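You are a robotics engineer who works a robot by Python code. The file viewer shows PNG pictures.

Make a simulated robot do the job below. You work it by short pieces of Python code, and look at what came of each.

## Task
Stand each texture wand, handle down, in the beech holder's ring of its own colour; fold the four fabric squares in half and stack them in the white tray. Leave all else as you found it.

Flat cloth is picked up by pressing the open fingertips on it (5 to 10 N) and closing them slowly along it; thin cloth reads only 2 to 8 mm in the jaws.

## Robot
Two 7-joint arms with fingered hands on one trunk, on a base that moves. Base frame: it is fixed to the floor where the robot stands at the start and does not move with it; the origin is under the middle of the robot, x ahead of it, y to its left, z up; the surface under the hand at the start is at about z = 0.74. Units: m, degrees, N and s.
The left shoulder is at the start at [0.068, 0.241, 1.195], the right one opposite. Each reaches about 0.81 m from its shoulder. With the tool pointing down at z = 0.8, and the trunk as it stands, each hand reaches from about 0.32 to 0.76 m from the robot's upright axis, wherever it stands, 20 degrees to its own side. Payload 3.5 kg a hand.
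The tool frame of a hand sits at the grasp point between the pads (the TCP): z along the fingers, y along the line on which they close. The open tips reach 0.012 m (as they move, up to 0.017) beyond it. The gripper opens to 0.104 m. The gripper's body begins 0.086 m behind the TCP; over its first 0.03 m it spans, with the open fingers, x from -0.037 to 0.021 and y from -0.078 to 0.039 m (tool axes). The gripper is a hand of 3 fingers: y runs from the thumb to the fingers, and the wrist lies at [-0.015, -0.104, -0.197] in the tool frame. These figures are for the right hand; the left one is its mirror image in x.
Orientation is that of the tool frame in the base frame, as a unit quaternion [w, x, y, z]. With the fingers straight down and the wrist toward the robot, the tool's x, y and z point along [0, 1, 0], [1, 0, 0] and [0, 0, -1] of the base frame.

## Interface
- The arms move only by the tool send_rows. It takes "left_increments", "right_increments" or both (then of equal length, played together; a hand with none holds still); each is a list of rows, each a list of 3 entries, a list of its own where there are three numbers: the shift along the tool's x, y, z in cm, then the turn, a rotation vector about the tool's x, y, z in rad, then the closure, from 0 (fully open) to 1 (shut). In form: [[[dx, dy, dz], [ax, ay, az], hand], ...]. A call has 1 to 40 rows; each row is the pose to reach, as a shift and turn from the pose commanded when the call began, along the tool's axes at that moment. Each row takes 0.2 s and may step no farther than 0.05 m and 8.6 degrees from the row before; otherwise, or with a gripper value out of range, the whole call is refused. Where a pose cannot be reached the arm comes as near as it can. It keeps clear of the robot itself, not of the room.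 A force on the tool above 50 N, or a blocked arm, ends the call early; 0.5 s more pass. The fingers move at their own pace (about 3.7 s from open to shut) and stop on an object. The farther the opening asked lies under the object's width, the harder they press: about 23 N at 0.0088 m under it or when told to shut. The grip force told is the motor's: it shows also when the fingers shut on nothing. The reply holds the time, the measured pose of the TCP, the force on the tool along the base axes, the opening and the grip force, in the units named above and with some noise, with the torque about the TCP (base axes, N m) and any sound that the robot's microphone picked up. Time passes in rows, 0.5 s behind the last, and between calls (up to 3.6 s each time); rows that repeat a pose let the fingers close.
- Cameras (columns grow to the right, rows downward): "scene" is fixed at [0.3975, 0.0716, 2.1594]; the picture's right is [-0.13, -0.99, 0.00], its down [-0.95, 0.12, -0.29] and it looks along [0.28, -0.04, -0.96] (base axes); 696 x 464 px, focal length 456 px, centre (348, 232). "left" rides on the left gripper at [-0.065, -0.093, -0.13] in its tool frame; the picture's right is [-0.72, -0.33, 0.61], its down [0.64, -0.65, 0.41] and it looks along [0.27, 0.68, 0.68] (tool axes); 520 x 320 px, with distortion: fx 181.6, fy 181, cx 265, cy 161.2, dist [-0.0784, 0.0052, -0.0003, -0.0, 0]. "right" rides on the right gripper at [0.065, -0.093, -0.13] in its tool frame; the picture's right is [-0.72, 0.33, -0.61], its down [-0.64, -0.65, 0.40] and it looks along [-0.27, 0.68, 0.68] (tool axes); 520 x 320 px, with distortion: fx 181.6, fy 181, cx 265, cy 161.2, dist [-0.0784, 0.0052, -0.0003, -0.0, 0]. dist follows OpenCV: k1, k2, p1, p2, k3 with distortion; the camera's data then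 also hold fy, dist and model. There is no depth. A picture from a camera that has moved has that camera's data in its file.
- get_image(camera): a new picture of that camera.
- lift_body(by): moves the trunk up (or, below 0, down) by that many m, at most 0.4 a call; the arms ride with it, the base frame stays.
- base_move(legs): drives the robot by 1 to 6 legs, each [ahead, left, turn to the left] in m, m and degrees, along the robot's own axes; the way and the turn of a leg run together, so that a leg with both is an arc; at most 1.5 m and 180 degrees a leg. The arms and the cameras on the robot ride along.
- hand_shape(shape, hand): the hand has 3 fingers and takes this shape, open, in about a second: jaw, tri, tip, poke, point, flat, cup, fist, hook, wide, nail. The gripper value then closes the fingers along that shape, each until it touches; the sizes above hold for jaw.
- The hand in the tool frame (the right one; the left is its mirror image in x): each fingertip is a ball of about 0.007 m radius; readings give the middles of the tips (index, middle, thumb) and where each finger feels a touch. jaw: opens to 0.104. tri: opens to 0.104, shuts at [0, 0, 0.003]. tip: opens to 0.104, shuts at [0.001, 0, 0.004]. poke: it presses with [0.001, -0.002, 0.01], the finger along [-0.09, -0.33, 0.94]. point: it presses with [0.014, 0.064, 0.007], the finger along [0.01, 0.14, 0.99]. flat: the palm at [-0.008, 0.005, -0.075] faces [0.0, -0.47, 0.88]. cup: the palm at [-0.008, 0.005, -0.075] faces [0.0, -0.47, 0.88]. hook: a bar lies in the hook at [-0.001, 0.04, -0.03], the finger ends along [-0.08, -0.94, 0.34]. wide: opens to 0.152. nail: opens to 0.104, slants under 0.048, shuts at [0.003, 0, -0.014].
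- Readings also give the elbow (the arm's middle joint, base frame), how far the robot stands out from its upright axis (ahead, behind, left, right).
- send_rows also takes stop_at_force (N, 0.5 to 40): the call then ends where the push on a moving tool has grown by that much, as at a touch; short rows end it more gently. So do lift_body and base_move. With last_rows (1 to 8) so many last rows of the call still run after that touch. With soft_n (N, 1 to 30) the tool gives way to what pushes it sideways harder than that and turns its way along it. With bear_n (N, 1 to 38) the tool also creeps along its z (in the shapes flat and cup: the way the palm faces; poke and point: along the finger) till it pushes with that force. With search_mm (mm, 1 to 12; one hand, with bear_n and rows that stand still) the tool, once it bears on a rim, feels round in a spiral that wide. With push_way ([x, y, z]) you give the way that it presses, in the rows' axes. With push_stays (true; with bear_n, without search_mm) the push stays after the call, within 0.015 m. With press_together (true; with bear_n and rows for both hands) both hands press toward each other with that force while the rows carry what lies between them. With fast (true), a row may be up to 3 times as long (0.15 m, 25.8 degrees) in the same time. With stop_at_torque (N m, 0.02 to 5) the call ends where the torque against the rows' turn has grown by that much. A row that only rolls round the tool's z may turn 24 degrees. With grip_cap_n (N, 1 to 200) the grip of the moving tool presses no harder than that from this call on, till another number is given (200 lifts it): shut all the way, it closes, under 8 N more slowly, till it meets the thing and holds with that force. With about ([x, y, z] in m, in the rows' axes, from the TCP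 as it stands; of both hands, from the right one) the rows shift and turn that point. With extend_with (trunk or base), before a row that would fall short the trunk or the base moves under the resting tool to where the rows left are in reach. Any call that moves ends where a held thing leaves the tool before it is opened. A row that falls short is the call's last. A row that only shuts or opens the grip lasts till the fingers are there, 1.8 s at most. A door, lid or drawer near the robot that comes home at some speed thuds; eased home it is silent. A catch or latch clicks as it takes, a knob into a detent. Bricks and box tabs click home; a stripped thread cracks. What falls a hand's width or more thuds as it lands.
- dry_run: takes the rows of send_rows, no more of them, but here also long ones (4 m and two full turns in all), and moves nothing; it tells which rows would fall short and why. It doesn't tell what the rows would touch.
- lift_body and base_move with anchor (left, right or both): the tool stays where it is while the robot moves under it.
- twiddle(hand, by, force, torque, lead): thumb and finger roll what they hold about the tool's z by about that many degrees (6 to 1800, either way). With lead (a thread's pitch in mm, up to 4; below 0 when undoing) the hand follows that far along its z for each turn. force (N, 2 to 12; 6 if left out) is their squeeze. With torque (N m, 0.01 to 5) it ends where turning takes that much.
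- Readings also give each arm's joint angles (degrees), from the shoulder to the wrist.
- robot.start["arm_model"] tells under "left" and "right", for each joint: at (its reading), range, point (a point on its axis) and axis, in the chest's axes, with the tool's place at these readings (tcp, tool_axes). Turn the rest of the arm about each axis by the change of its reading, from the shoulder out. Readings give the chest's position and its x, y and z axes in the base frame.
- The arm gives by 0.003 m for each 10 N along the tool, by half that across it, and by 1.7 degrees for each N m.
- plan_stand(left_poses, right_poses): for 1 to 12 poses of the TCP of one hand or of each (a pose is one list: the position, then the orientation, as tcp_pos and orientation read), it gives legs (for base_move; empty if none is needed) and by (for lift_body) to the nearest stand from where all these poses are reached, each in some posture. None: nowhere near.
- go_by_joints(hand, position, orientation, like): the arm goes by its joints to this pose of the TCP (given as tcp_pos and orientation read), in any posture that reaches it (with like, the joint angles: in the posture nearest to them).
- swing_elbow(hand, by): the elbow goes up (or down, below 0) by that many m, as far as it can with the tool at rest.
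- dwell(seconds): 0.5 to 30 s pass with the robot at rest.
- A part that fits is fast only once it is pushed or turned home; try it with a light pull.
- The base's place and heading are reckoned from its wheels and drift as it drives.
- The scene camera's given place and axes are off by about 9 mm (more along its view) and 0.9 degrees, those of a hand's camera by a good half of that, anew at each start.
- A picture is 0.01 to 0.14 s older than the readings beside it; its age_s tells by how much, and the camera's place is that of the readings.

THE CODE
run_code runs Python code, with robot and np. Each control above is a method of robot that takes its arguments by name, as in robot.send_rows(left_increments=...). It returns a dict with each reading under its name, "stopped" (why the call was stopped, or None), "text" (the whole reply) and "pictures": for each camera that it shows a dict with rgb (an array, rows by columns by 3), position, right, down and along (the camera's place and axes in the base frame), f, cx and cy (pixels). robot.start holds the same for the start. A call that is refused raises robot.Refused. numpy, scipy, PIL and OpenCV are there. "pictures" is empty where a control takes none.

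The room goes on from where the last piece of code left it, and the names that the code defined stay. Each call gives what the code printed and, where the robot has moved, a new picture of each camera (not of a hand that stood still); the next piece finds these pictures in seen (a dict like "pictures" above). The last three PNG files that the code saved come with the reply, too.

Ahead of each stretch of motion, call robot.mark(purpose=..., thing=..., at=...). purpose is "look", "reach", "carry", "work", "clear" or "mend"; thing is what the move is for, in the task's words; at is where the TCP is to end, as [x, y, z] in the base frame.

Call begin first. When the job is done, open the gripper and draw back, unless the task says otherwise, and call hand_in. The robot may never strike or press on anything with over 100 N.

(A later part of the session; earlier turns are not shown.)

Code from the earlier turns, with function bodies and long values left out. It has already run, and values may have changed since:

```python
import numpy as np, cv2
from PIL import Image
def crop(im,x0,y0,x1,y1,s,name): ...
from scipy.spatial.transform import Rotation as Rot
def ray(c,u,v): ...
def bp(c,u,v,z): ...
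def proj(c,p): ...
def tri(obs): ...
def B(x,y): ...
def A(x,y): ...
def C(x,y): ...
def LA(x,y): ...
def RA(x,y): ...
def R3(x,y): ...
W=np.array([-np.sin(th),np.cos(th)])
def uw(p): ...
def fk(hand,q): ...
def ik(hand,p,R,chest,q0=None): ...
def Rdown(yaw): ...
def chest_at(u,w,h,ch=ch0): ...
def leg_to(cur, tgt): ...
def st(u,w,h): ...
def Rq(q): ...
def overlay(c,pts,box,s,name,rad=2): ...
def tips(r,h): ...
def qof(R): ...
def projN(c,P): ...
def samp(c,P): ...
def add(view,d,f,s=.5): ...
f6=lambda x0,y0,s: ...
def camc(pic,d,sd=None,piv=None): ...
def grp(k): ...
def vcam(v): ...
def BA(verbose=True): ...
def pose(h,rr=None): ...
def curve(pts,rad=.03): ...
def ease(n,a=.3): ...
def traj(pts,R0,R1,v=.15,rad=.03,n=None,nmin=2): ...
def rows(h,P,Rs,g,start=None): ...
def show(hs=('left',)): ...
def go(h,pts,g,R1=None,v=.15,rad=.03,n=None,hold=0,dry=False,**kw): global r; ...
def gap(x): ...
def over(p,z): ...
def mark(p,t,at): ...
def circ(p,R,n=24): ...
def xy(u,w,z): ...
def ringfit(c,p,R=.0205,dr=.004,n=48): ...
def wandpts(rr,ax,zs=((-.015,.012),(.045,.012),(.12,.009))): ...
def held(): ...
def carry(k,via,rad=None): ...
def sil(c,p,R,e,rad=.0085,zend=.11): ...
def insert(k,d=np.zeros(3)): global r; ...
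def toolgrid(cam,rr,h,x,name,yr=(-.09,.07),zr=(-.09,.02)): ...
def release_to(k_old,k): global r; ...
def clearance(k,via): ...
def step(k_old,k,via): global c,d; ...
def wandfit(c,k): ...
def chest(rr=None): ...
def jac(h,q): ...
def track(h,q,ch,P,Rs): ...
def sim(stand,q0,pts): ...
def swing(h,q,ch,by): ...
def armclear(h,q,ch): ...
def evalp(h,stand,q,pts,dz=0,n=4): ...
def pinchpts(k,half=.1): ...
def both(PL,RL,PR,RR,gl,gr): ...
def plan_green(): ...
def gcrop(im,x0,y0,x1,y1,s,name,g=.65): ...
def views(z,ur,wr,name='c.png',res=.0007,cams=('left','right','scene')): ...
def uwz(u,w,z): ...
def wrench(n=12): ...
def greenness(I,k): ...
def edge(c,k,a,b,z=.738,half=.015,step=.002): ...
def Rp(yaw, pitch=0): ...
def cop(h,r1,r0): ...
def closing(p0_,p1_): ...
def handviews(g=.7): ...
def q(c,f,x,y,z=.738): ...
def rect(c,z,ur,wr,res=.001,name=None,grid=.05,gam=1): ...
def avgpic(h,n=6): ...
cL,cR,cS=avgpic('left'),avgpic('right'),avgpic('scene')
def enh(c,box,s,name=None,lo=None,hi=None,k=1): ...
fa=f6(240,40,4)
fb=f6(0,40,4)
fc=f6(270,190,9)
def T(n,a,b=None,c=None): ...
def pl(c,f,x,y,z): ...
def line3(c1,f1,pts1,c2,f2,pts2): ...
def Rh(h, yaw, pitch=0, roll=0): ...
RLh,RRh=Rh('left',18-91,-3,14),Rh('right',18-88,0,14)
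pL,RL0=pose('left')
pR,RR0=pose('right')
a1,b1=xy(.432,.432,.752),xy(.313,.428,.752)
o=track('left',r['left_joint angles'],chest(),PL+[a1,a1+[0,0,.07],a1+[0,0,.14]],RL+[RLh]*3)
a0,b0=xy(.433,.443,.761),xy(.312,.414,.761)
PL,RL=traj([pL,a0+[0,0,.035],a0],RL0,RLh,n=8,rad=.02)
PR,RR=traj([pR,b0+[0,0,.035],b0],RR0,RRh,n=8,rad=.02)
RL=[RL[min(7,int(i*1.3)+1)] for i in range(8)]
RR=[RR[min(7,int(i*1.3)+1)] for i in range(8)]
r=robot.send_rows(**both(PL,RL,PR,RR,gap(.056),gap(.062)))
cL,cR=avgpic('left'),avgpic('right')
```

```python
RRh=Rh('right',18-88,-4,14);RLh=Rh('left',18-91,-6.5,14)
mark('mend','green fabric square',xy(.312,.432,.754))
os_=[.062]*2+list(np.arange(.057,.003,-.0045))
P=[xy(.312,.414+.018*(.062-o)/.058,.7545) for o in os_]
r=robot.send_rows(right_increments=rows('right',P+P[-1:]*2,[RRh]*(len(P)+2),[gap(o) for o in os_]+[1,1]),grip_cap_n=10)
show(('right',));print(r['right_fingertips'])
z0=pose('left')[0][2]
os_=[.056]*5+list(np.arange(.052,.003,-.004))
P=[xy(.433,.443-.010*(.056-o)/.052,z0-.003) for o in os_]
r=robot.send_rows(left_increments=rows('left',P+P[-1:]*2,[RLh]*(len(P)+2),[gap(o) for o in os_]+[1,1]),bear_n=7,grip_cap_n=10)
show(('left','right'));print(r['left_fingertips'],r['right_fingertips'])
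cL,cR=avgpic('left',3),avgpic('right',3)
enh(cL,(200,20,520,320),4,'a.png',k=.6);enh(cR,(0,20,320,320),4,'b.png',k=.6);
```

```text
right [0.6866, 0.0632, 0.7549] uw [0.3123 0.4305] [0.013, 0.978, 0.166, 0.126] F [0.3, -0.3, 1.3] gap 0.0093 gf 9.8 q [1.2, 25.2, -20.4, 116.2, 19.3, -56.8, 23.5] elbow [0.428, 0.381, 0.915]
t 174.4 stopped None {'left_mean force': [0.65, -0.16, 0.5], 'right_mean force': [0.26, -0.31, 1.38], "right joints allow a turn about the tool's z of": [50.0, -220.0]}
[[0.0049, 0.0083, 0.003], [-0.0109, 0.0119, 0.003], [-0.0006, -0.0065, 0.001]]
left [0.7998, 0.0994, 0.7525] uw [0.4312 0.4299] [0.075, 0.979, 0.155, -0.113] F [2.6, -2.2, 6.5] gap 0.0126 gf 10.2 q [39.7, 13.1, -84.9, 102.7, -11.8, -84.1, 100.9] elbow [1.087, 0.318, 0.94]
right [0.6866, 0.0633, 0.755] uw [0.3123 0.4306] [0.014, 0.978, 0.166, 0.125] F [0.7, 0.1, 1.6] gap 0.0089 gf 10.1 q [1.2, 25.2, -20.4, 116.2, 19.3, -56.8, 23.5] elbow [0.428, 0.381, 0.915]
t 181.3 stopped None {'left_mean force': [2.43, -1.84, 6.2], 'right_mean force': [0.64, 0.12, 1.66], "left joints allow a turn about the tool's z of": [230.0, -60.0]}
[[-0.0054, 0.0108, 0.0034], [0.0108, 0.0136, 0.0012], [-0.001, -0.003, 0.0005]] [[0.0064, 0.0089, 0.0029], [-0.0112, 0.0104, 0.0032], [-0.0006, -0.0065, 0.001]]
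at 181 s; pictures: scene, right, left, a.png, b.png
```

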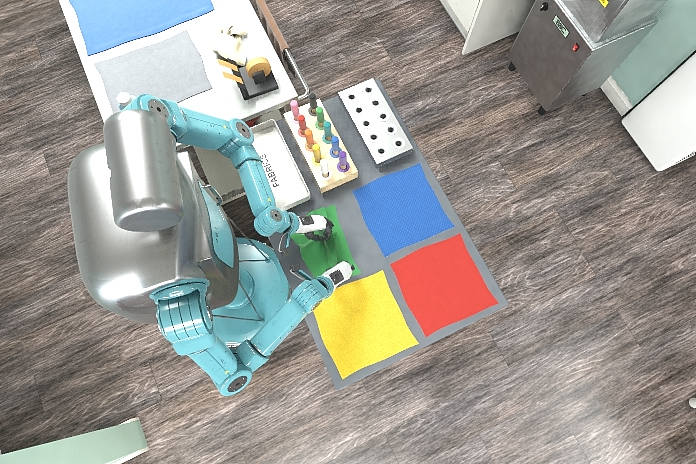

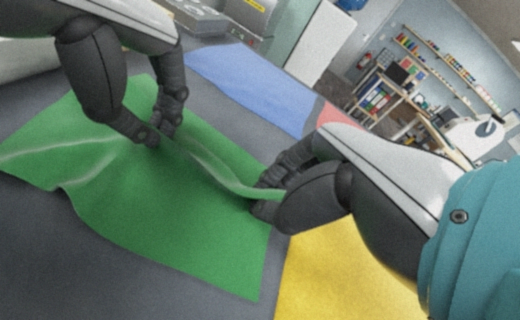

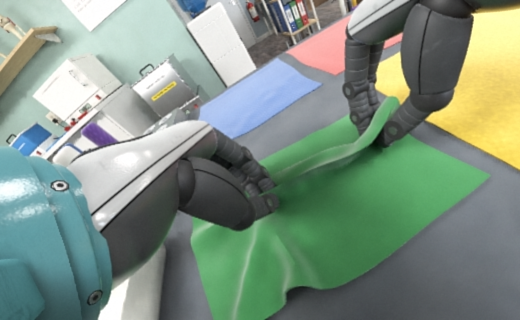

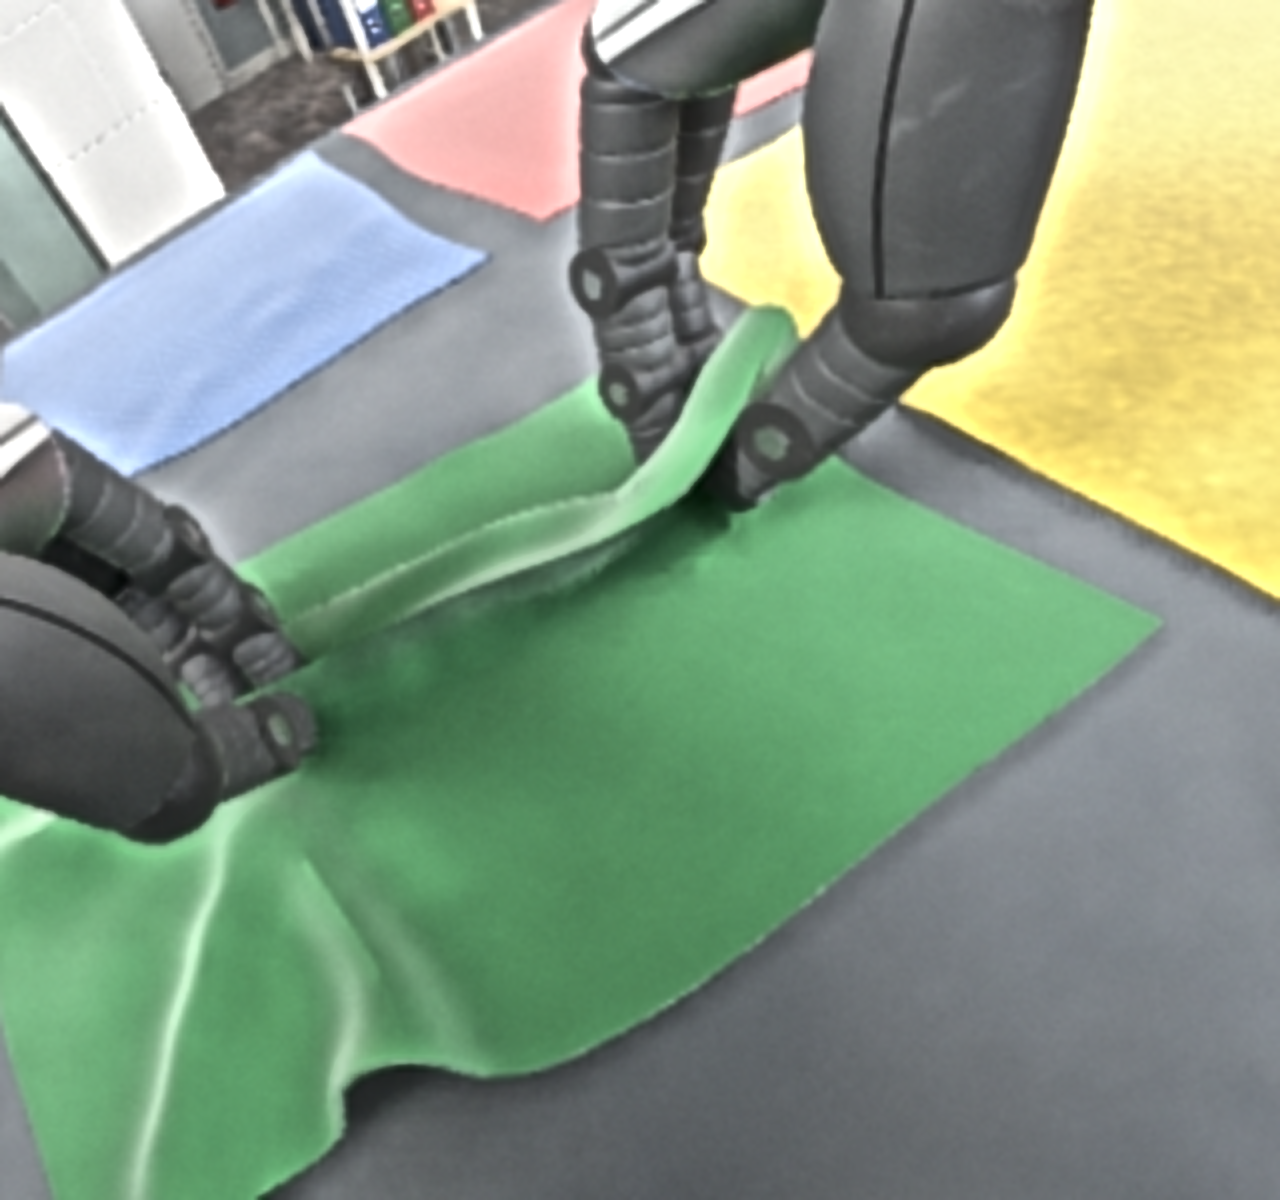

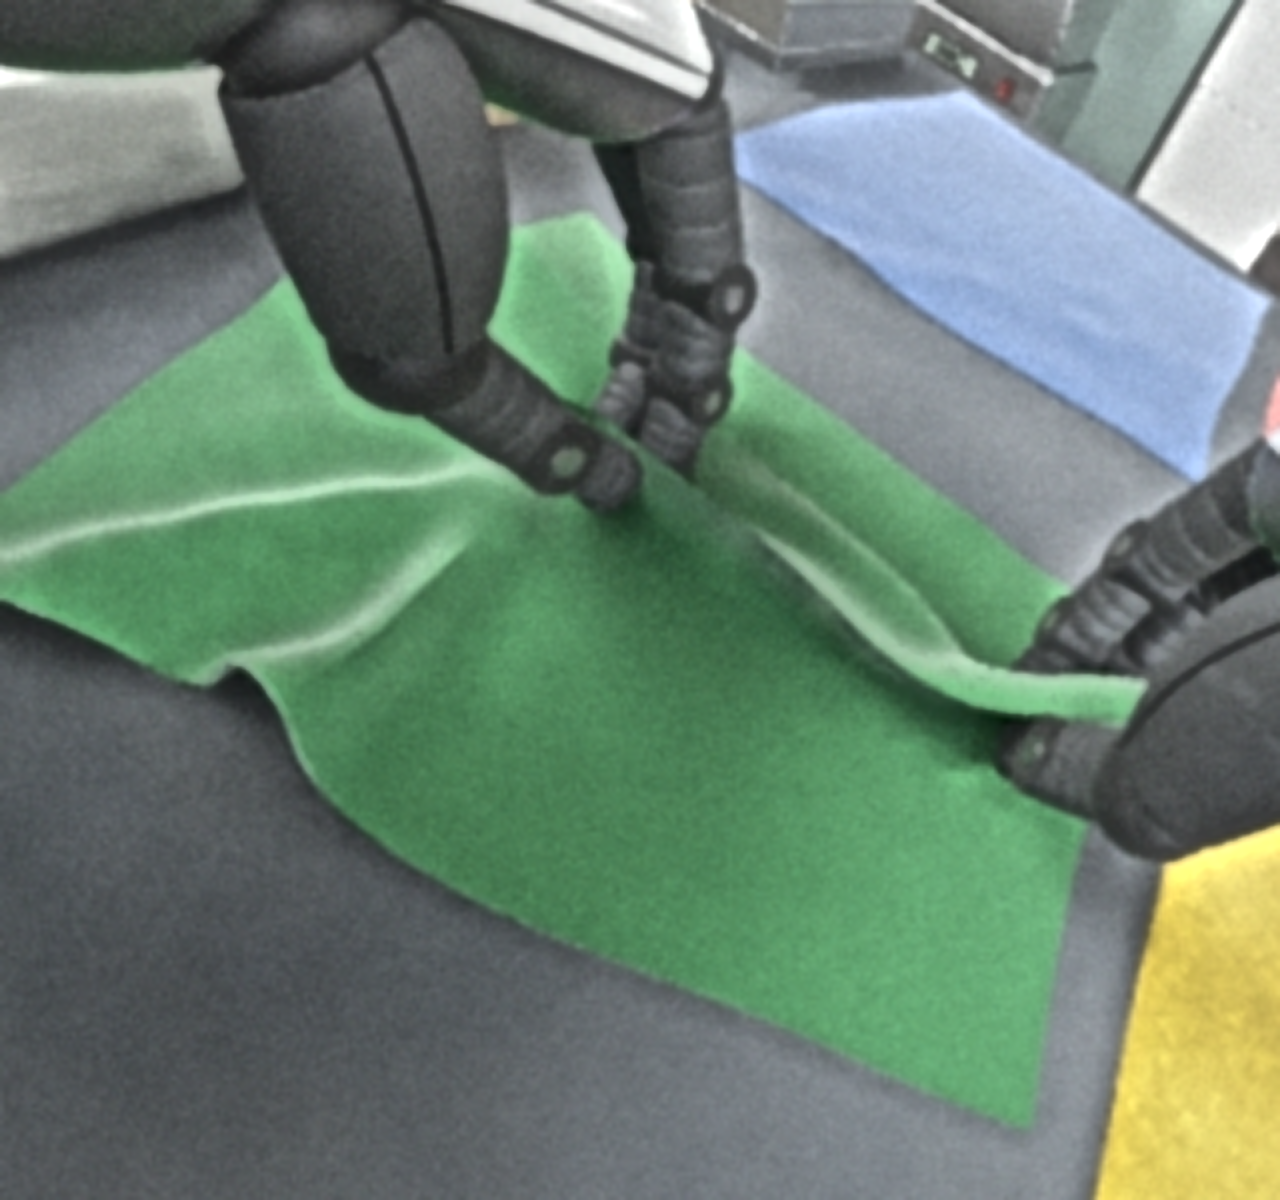

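```python
RLh,RRh=Rh('left',18-90,-3,14),Rh('right',18-90,-3,14)
pL,RL0=pose('left');pR,RR0=pose('right')
a1,b1=xy(.434,.425,.862),xy(.310,.425,.862)
mark('work','green fabric square',a1)
PL,RL=traj([pL,a1],RL0,RLh,n=10);PR,RR=traj([pR,b1],RR0,RRh,n=10)
r=robot.send_rows(**both(PL,RL,PR,RR,1.,1.))
show(('left','right'));print(r['left_fingertips'],r['right_fingertips'])
cL,cR,cS=avgpic('left',3),avgpic('right',3),avgpic('scene',3)
enh(cL,(200,20,520,320),3,'a.png',k=.6);enh(cR,(0,20,320,320),3,'b.png',k=.6);enh(cS,(270,190,380,300),8,'c.png',k=.4);
```

```text
left [0.8032, 0.097, 0.8588] uw [0.4336 0.4266] [0.043, 0.98, 0.158, -0.116] F [1.1, -0.6, 0.6] gap 0.0101 gf 10.4 q [45.9, 11.9, -75.3, 117.8, 0.9, -100.8, 91.6] elbow [1.087, 0.286, 0.961]
right [0.6857, 0.0578, 0.8615] uw [0.3098 0.4256] [0.006, 0.98, 0.156, 0.123] F [-0.1, -0.3, 0.2] gap 0.0088 gf 9.7 q [10.0, 26.5, -17.3, 131.2, 24.0, -79.6, 29.6] elbow [0.427, 0.337, 0.921]
t 183.7 stopped None {"left joints allow a turn about the tool's z of": [90.0, -30.0], "right joints allow a turn about the tool's z of": [60.0, -230.0]}
[[-0.0063, 0.0091, 0.003], [0.0111, 0.0118, 0.0027], [-0.0003, -0.0041, 0.0017]] [[0.0064, 0.0089, 0.0029], [-0.0112, 0.0104, 0.0032], [-0.0006, -0.0065, 0.001]]
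at 184 s; pictures: scene, right, left, a.png, b.png, c.png
```

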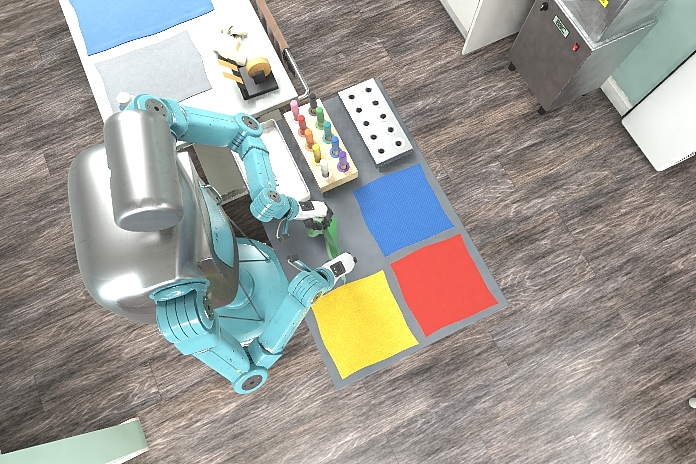

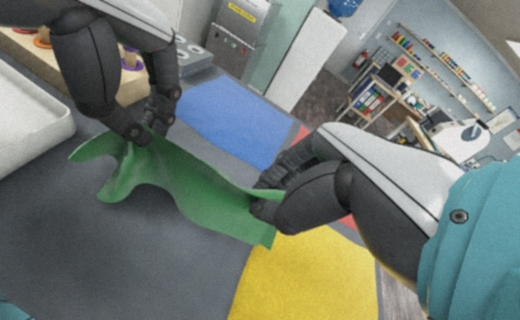

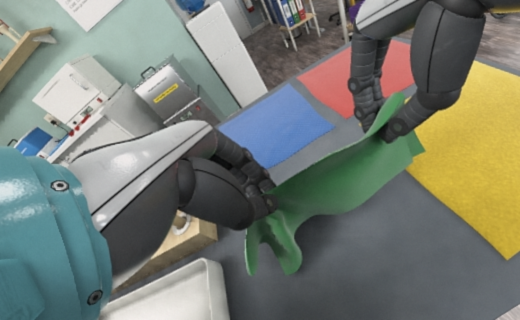

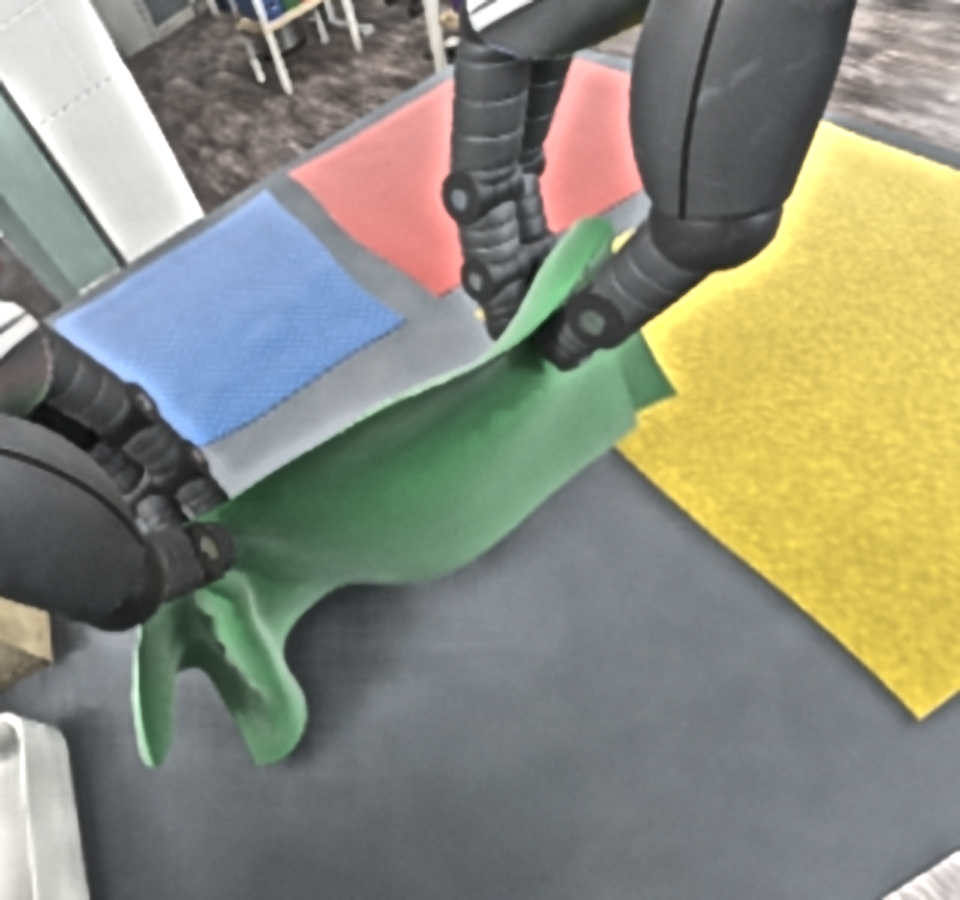

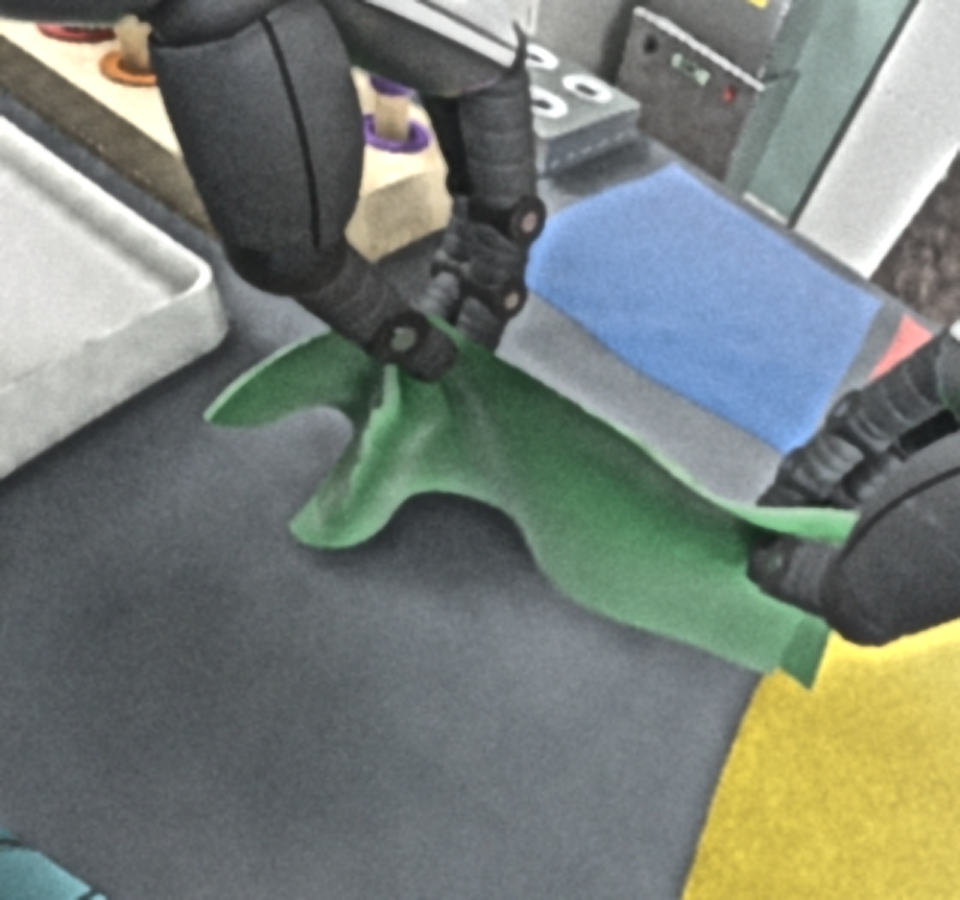

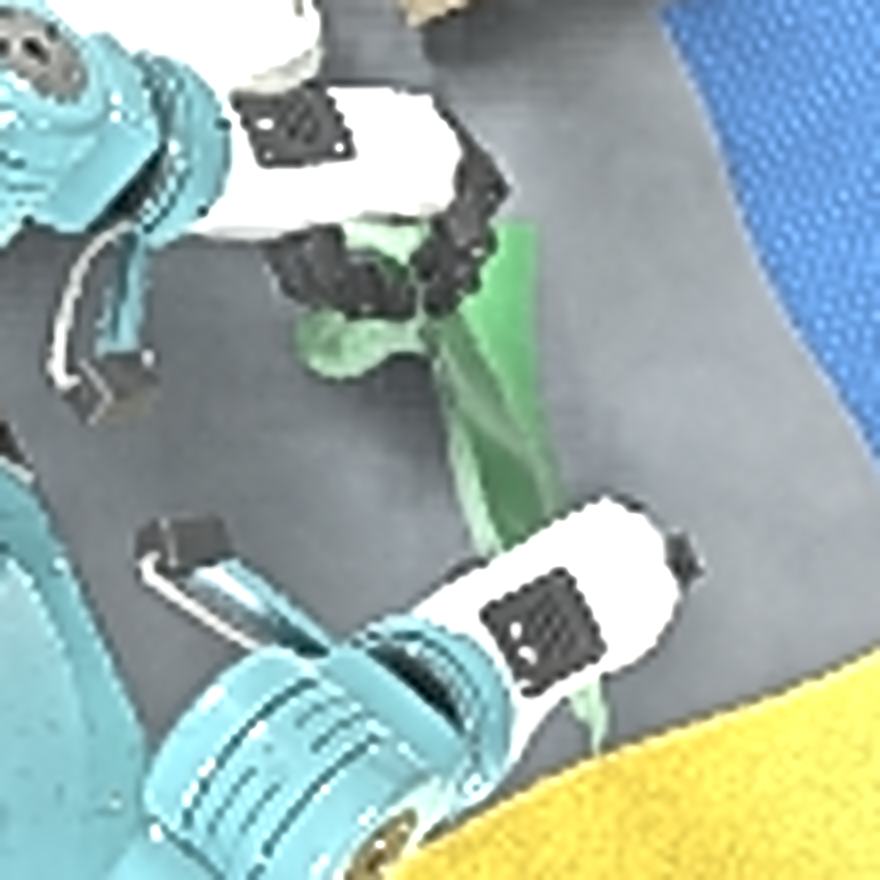

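```python
fa=f6(200,20,3);fb=f6(0,20,3);fc=f6(270,190,8)
T('near-right',(637,425),(780,670))
T('far-right',(677,393),(811,687),(598,755))
T('near-left',(257,765),(291,528))
T('wing tip',(150,766),(205,417))
T('notch',(190,668),(335,408))
print('far-left',[pl(cS,fc,533,222,z) for z in (.738,.76,.78)])
T('right crest end',(595,218),None,None) if 0 else None
enh(cL,(235,195,325,290),10,'a.png',k=.6);enh(cR,(55,110,185,215),9,'b.png',k=.6);
```

```text
near-right [0.269 0.427] 0.773 [[-0.9, -1.2], [-0.6, 1.2]]
far-right [0.259 0.434] 0.791 [[0.0, -0.1], [0.1, 1.0], [0.2, -0.3]]
near-left [0.48  0.463] 0.734 [[0.1, 0.3], [0.2, -0.3]]
wing tip [0.498 0.464] 0.799 [[0.3, 0.7], [0.5, -0.6]]
notch [0.473 0.435] 0.796 [[-0.0, -0.1], [-0.1, 0.1]]
far-left [array([0.476, 0.359]), array([0.469, 0.362]), array([0.463, 0.364])]
at 184 s; pictures: a.png, b.png
```

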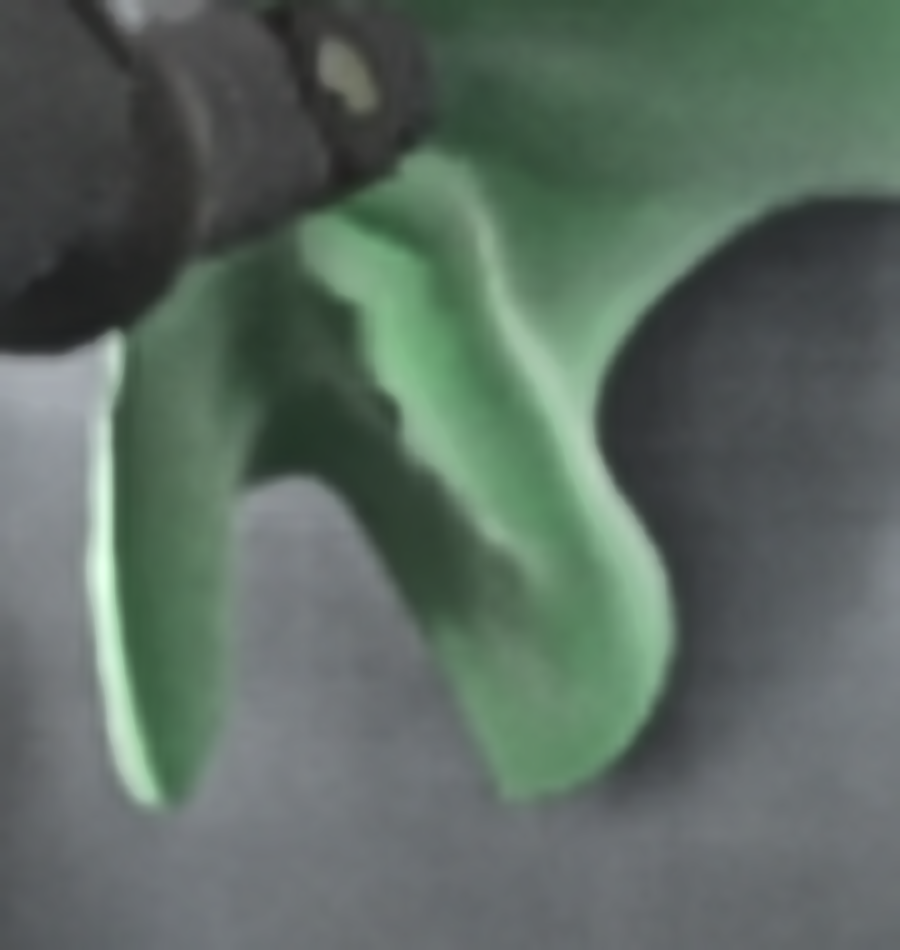

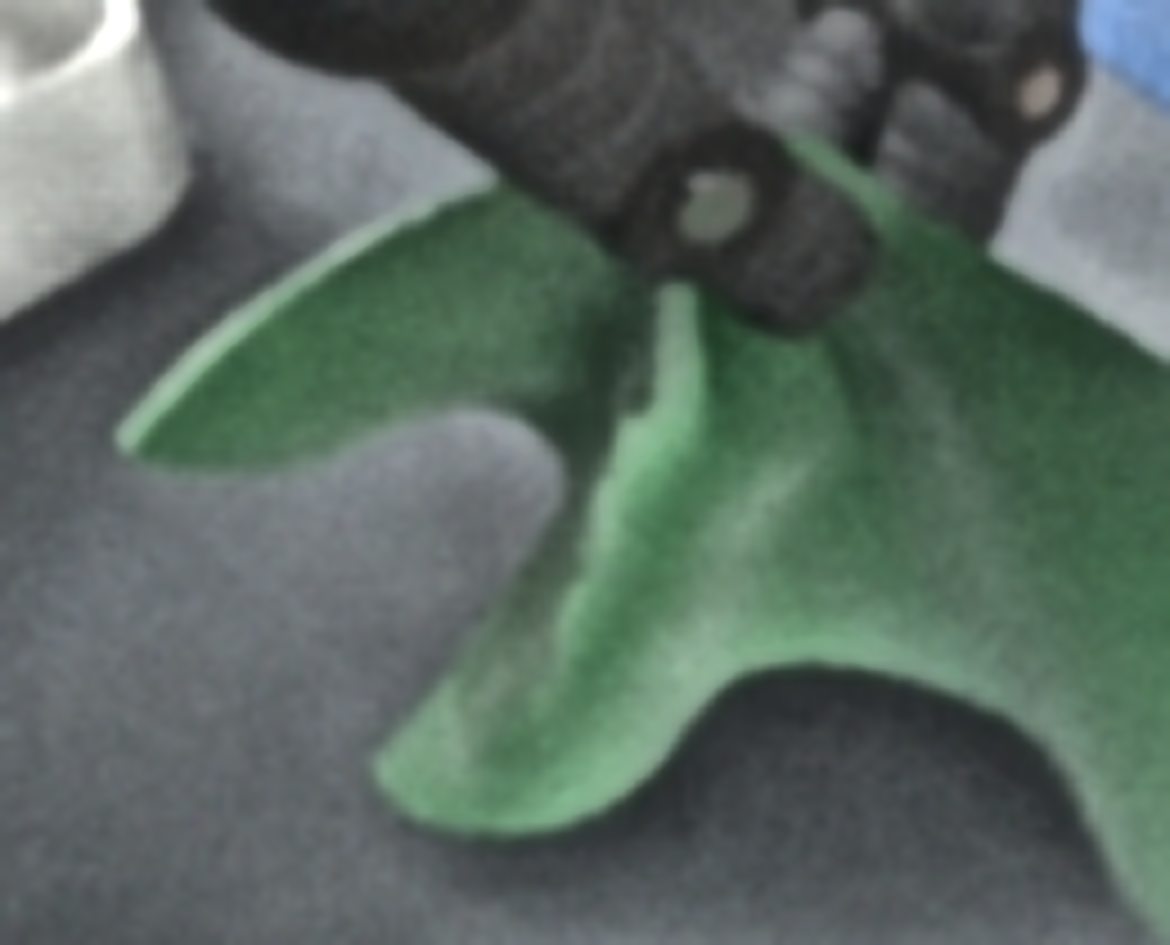

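```python
pL,RL0=pose('left');pR,RR0=pose('right')
dv=xy(.310,.425,0)-xy(.434,.425,0)
way=[xy(.455,.385,.893),xy(.482,.33,.893),xy(.45,.395,.84),xy(.412,.472,.766)]
mark('mend','green fabric square',way[-1])
PL1,RL1=traj([pL]+way[:2],RL0,RLh,n=7,rad=.03);PR1,RR1=traj([pR]+[w+dv for w in way[:2]],RR0,RRh,n=7,rad=.03)
PL2,RL2=traj(way[1:],RLh,RLh,n=14,rad=.04);PR2=[p+dv for p in PL2];RR2=[RRh]*14
kw=both(PL1+PL2,RL1+RL2,PR1+PR2,RR1+RR2,1.,1.)
t=robot.dry_run(**kw)['text'];print(t)
if t.startswith('every'):
    r=robot.send_rows(**kw);show(('left','right'))
    cL,cR,cS=avgpic('left',3),avgpic('right',3),avgpic('scene',3)
    enh(cL,(200,20,520,320),3,'a.png',k=.6);enh(cR,(0,20,320,320),3,'b.png',k=.6);enh(cS,(270,190,380,300),8,'c.png',k=.4);
```

```text
every row is in reach
left fingertips at the last pose, as now bent (base frame): [[0.765, 0.123, 0.765], [0.782, 0.125, 0.761], [0.767, 0.137, 0.765]]
right fingertips at the last pose, as now bent (base frame): [[0.66, 0.089, 0.765], [0.645, 0.082, 0.761], [0.649, 0.102, 0.764]]
left [0.7685, 0.1336, 0.7661] uw [0.412  0.4721] [0.043, 0.98, 0.157, -0.115] F [0.7, 0.0, 0.4] gap 0.0101 gf 9.8 q [36.8, 8.8, -84.3, 105.8, -11.1, -90.9, 98.8] elbow [1.063, 0.326, 0.931]
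right [0.6511, 0.0948, 0.7657] uw [0.2883 0.4715] [0.008, 0.98, 0.152, 0.127] F [0.4, 0.0, 0.5] gap 0.0088 gf 10.0 q [-7.2, 31.2, -16.0, 124.0, 21.2, -56.0, 26.3] elbow [0.393, 0.412, 0.933]
t 189.1 stopped None {"left joints allow a turn about the tool's z of": [210.0, -40.0], "right joints allow a turn about the tool's z of": [60.0, -230.0]}
at 189 s; pictures: scene, right, left, a.png, b.png, c.png
```

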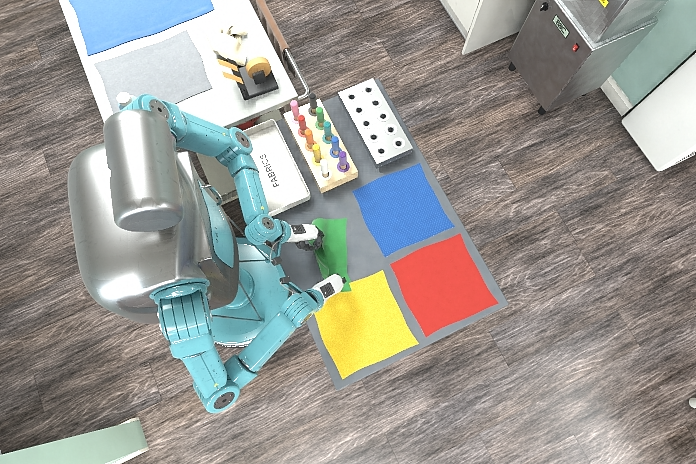

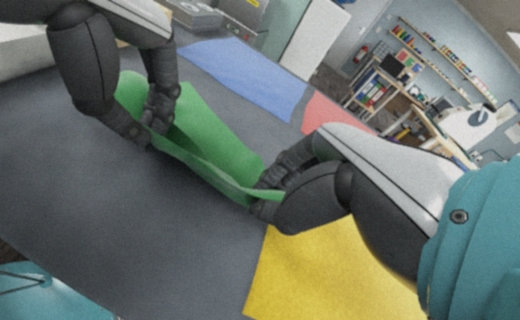

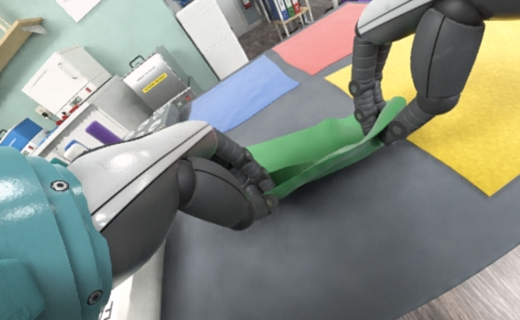

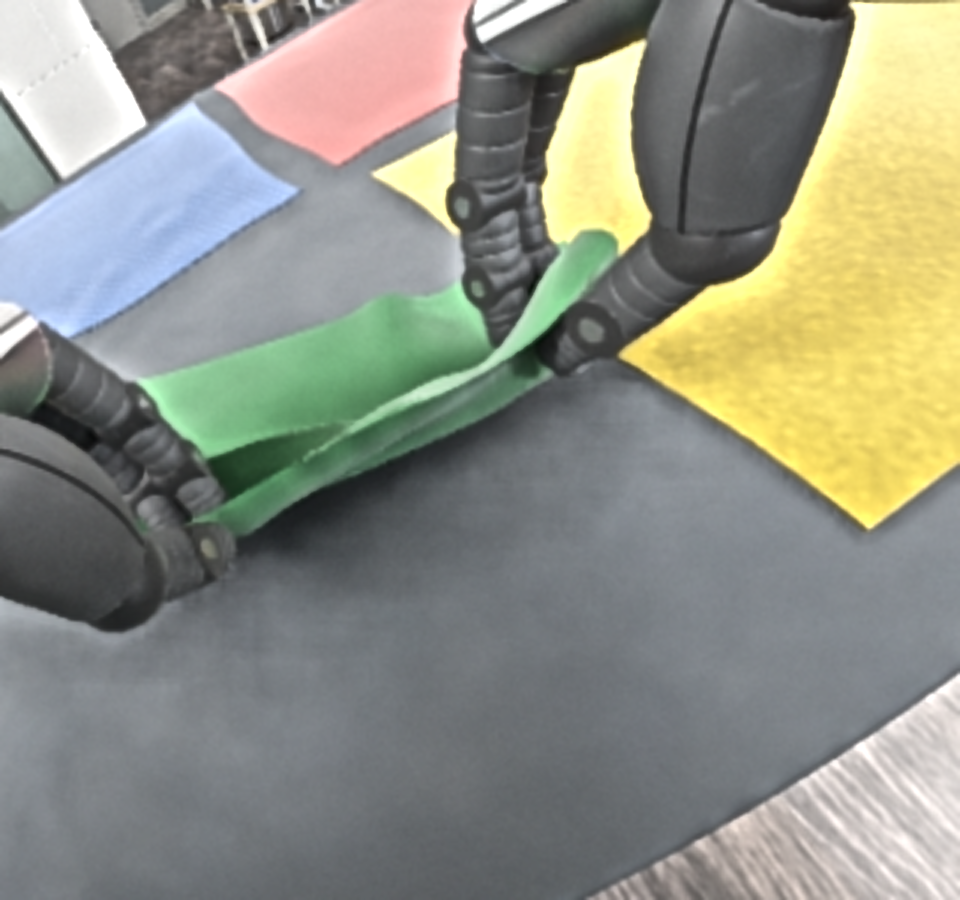

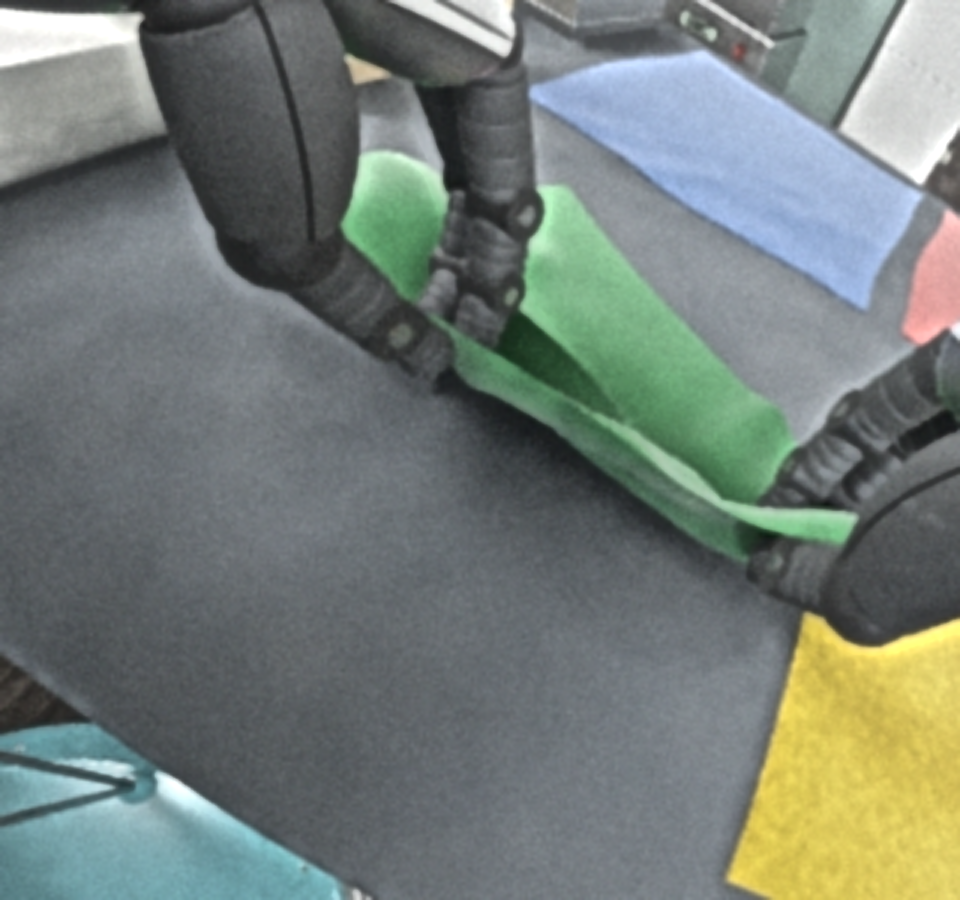

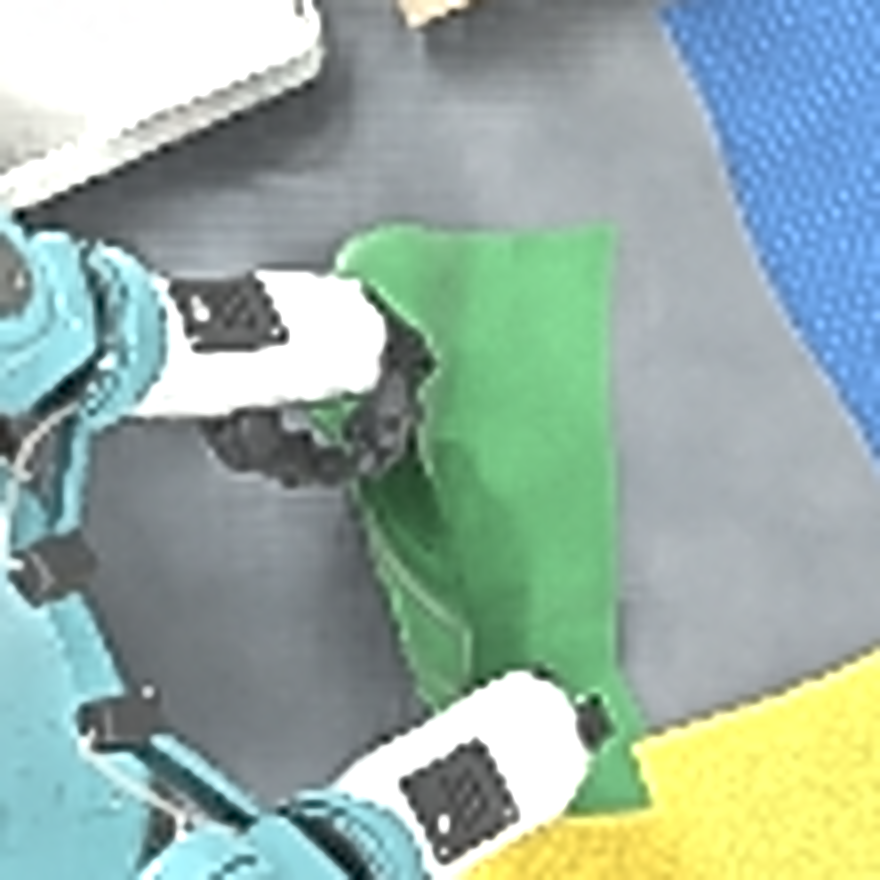

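```python
pL,RL0=pose('left')
RLh=Rh('left',18-90,0,0)
mark('mend','green fabric square',xy(.49,.46,.81))
P,Rs=traj([pL,pL+[0,0,.028]+np.r_[W*.008,0],xy(.49,.465,.812)],RL0,RLh,n=8,rad=.02)
r=robot.send_rows(left_increments=rows('left',[pL]+P,[RL0]+Rs,[gap(.028)]+[gap(.045)]*8))
show(('left','right'))
cL,cR,cS=avgpic('left',3),avgpic('right',3),avgpic('scene',3)
enh(cL,(200,20,520,320),3,'a.png',k=.8);enh(cR,(0,20,320,320),3,'b.png',k=.8)
Image.fromarray(np.hstack([rect(c_,.741,(.22,.56),(.29,.55),.0007,gam=.8) for c_ in (cL,cR,cS)])).save('c.png')
```

```text
left [0.845, 0.1513, 0.8116] uw [0.4902 0.4653] [0.002, 0.987, 0.158, -0.004] F [0.1, -0.2, 0.4] gap 0.0439 gf 0.1 q [40.8, 14.4, -79.8, 119.3, -2.2, -109.6, 87.1] elbow [1.0949, 0.312, 0.946]
right [0.6511, 0.0948, 0.7659] uw [0.2883 0.4715] [0.008, 0.98, 0.152, 0.127] F [0.4, -0.3, 0.6] gap 0.0088 gf 10.3 q [-7.2, 31.2, -16.0, 124.0, 21.2, -56.1, 26.3] elbow [0.393, 0.412, 0.933]
t 192.0 stopped None {"left joints allow a turn about the tool's z of": [280.0, -10.0]}
at 192 s; pictures: scene, left, a.png, b.png, c.png
```

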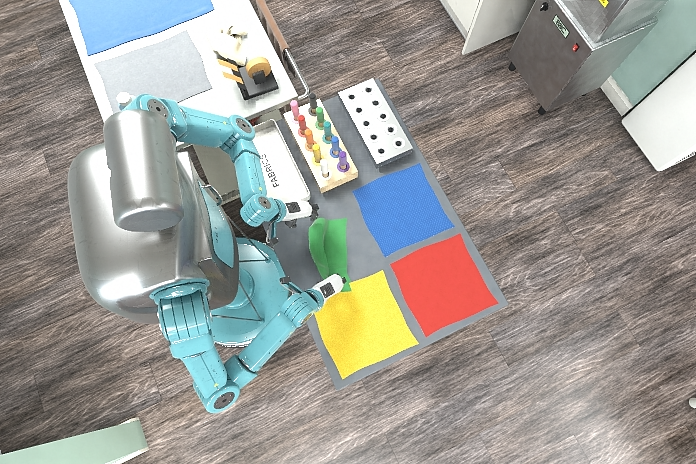

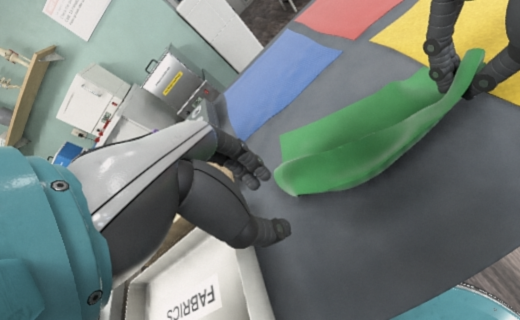

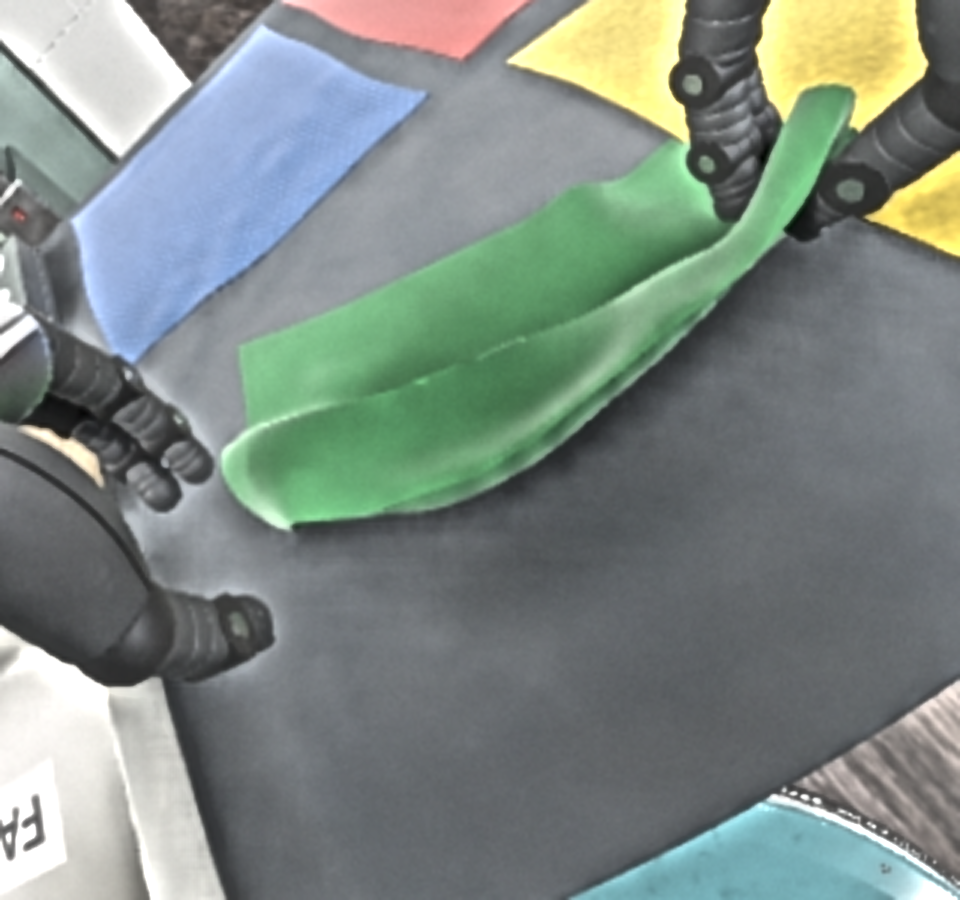

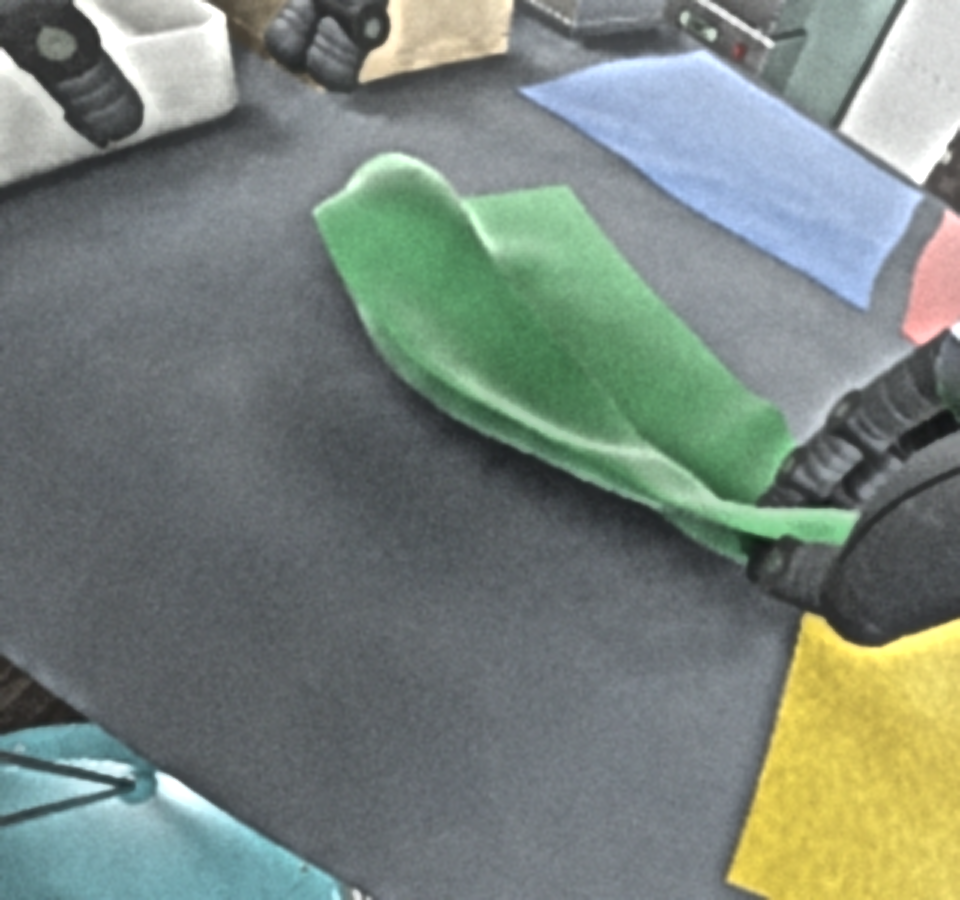

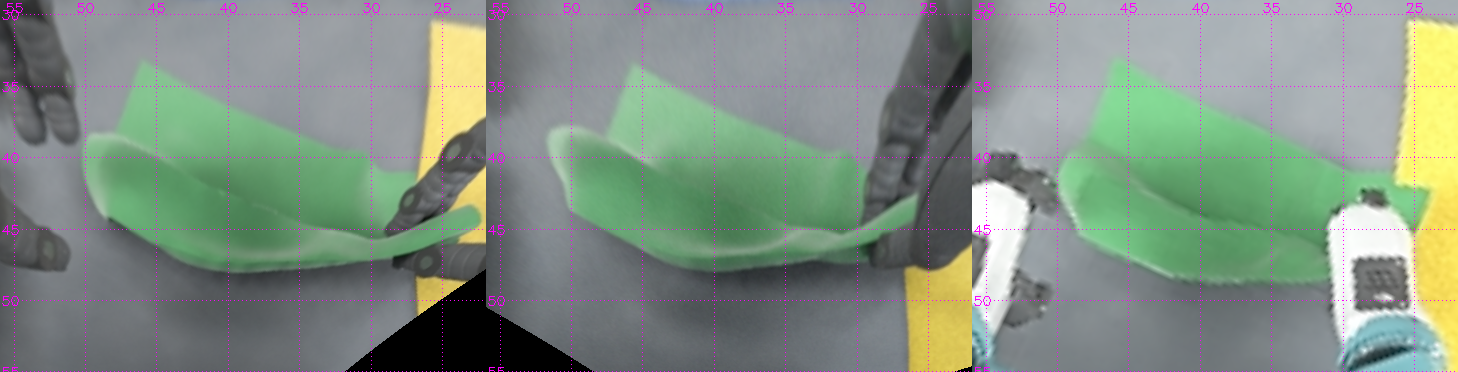

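```python
fa=f6(200,20,3);fb=f6(0,20,3)
T('tip',(291,528),(314,212));T('far-left',(240,346),(568,186))
# left edge of the top layer, matched along epipolar lines
eL=[(291,528),(270,523),(248,508),(230,487),(221,465),(226,447),(245,428)]
eR=[(314,212),(330,198),(345,187),(355,170),(372,157),(392,152),(415,160),(440,178),(462,200)]
line3(cL,fa,eL,cR,fb,eR)
print(pl(cL,fa,246,425,.741),pl(cR,fb,465,199,.741))
enh(cL,(265,125,345,205),11,'a.png',k=.8);enh(cR,(90,60,200,160),9,'b.png',k=.8);
```

```text
tip [0.479 0.453] 0.761 [[-0.1, -0.3], [-0.4, 0.2]]
far-left [0.461 0.326] 0.735 [[0.0, 0.0], [0.0, -0.0]]
    [0.479 0.453] 0.76 0.84
    [0.488 0.442] 0.754 0.15
    [0.495 0.427] 0.751 0.22
    [0.495 0.418] 0.758 0.1
    [0.494 0.406] 0.76 0.11
    [0.491 0.391] 0.75 0.1
    [0.482 0.375] 0.734 1.57
[0.479 0.38 ] [0.475 0.385]
at 192 s; pictures: a.png, b.png
```

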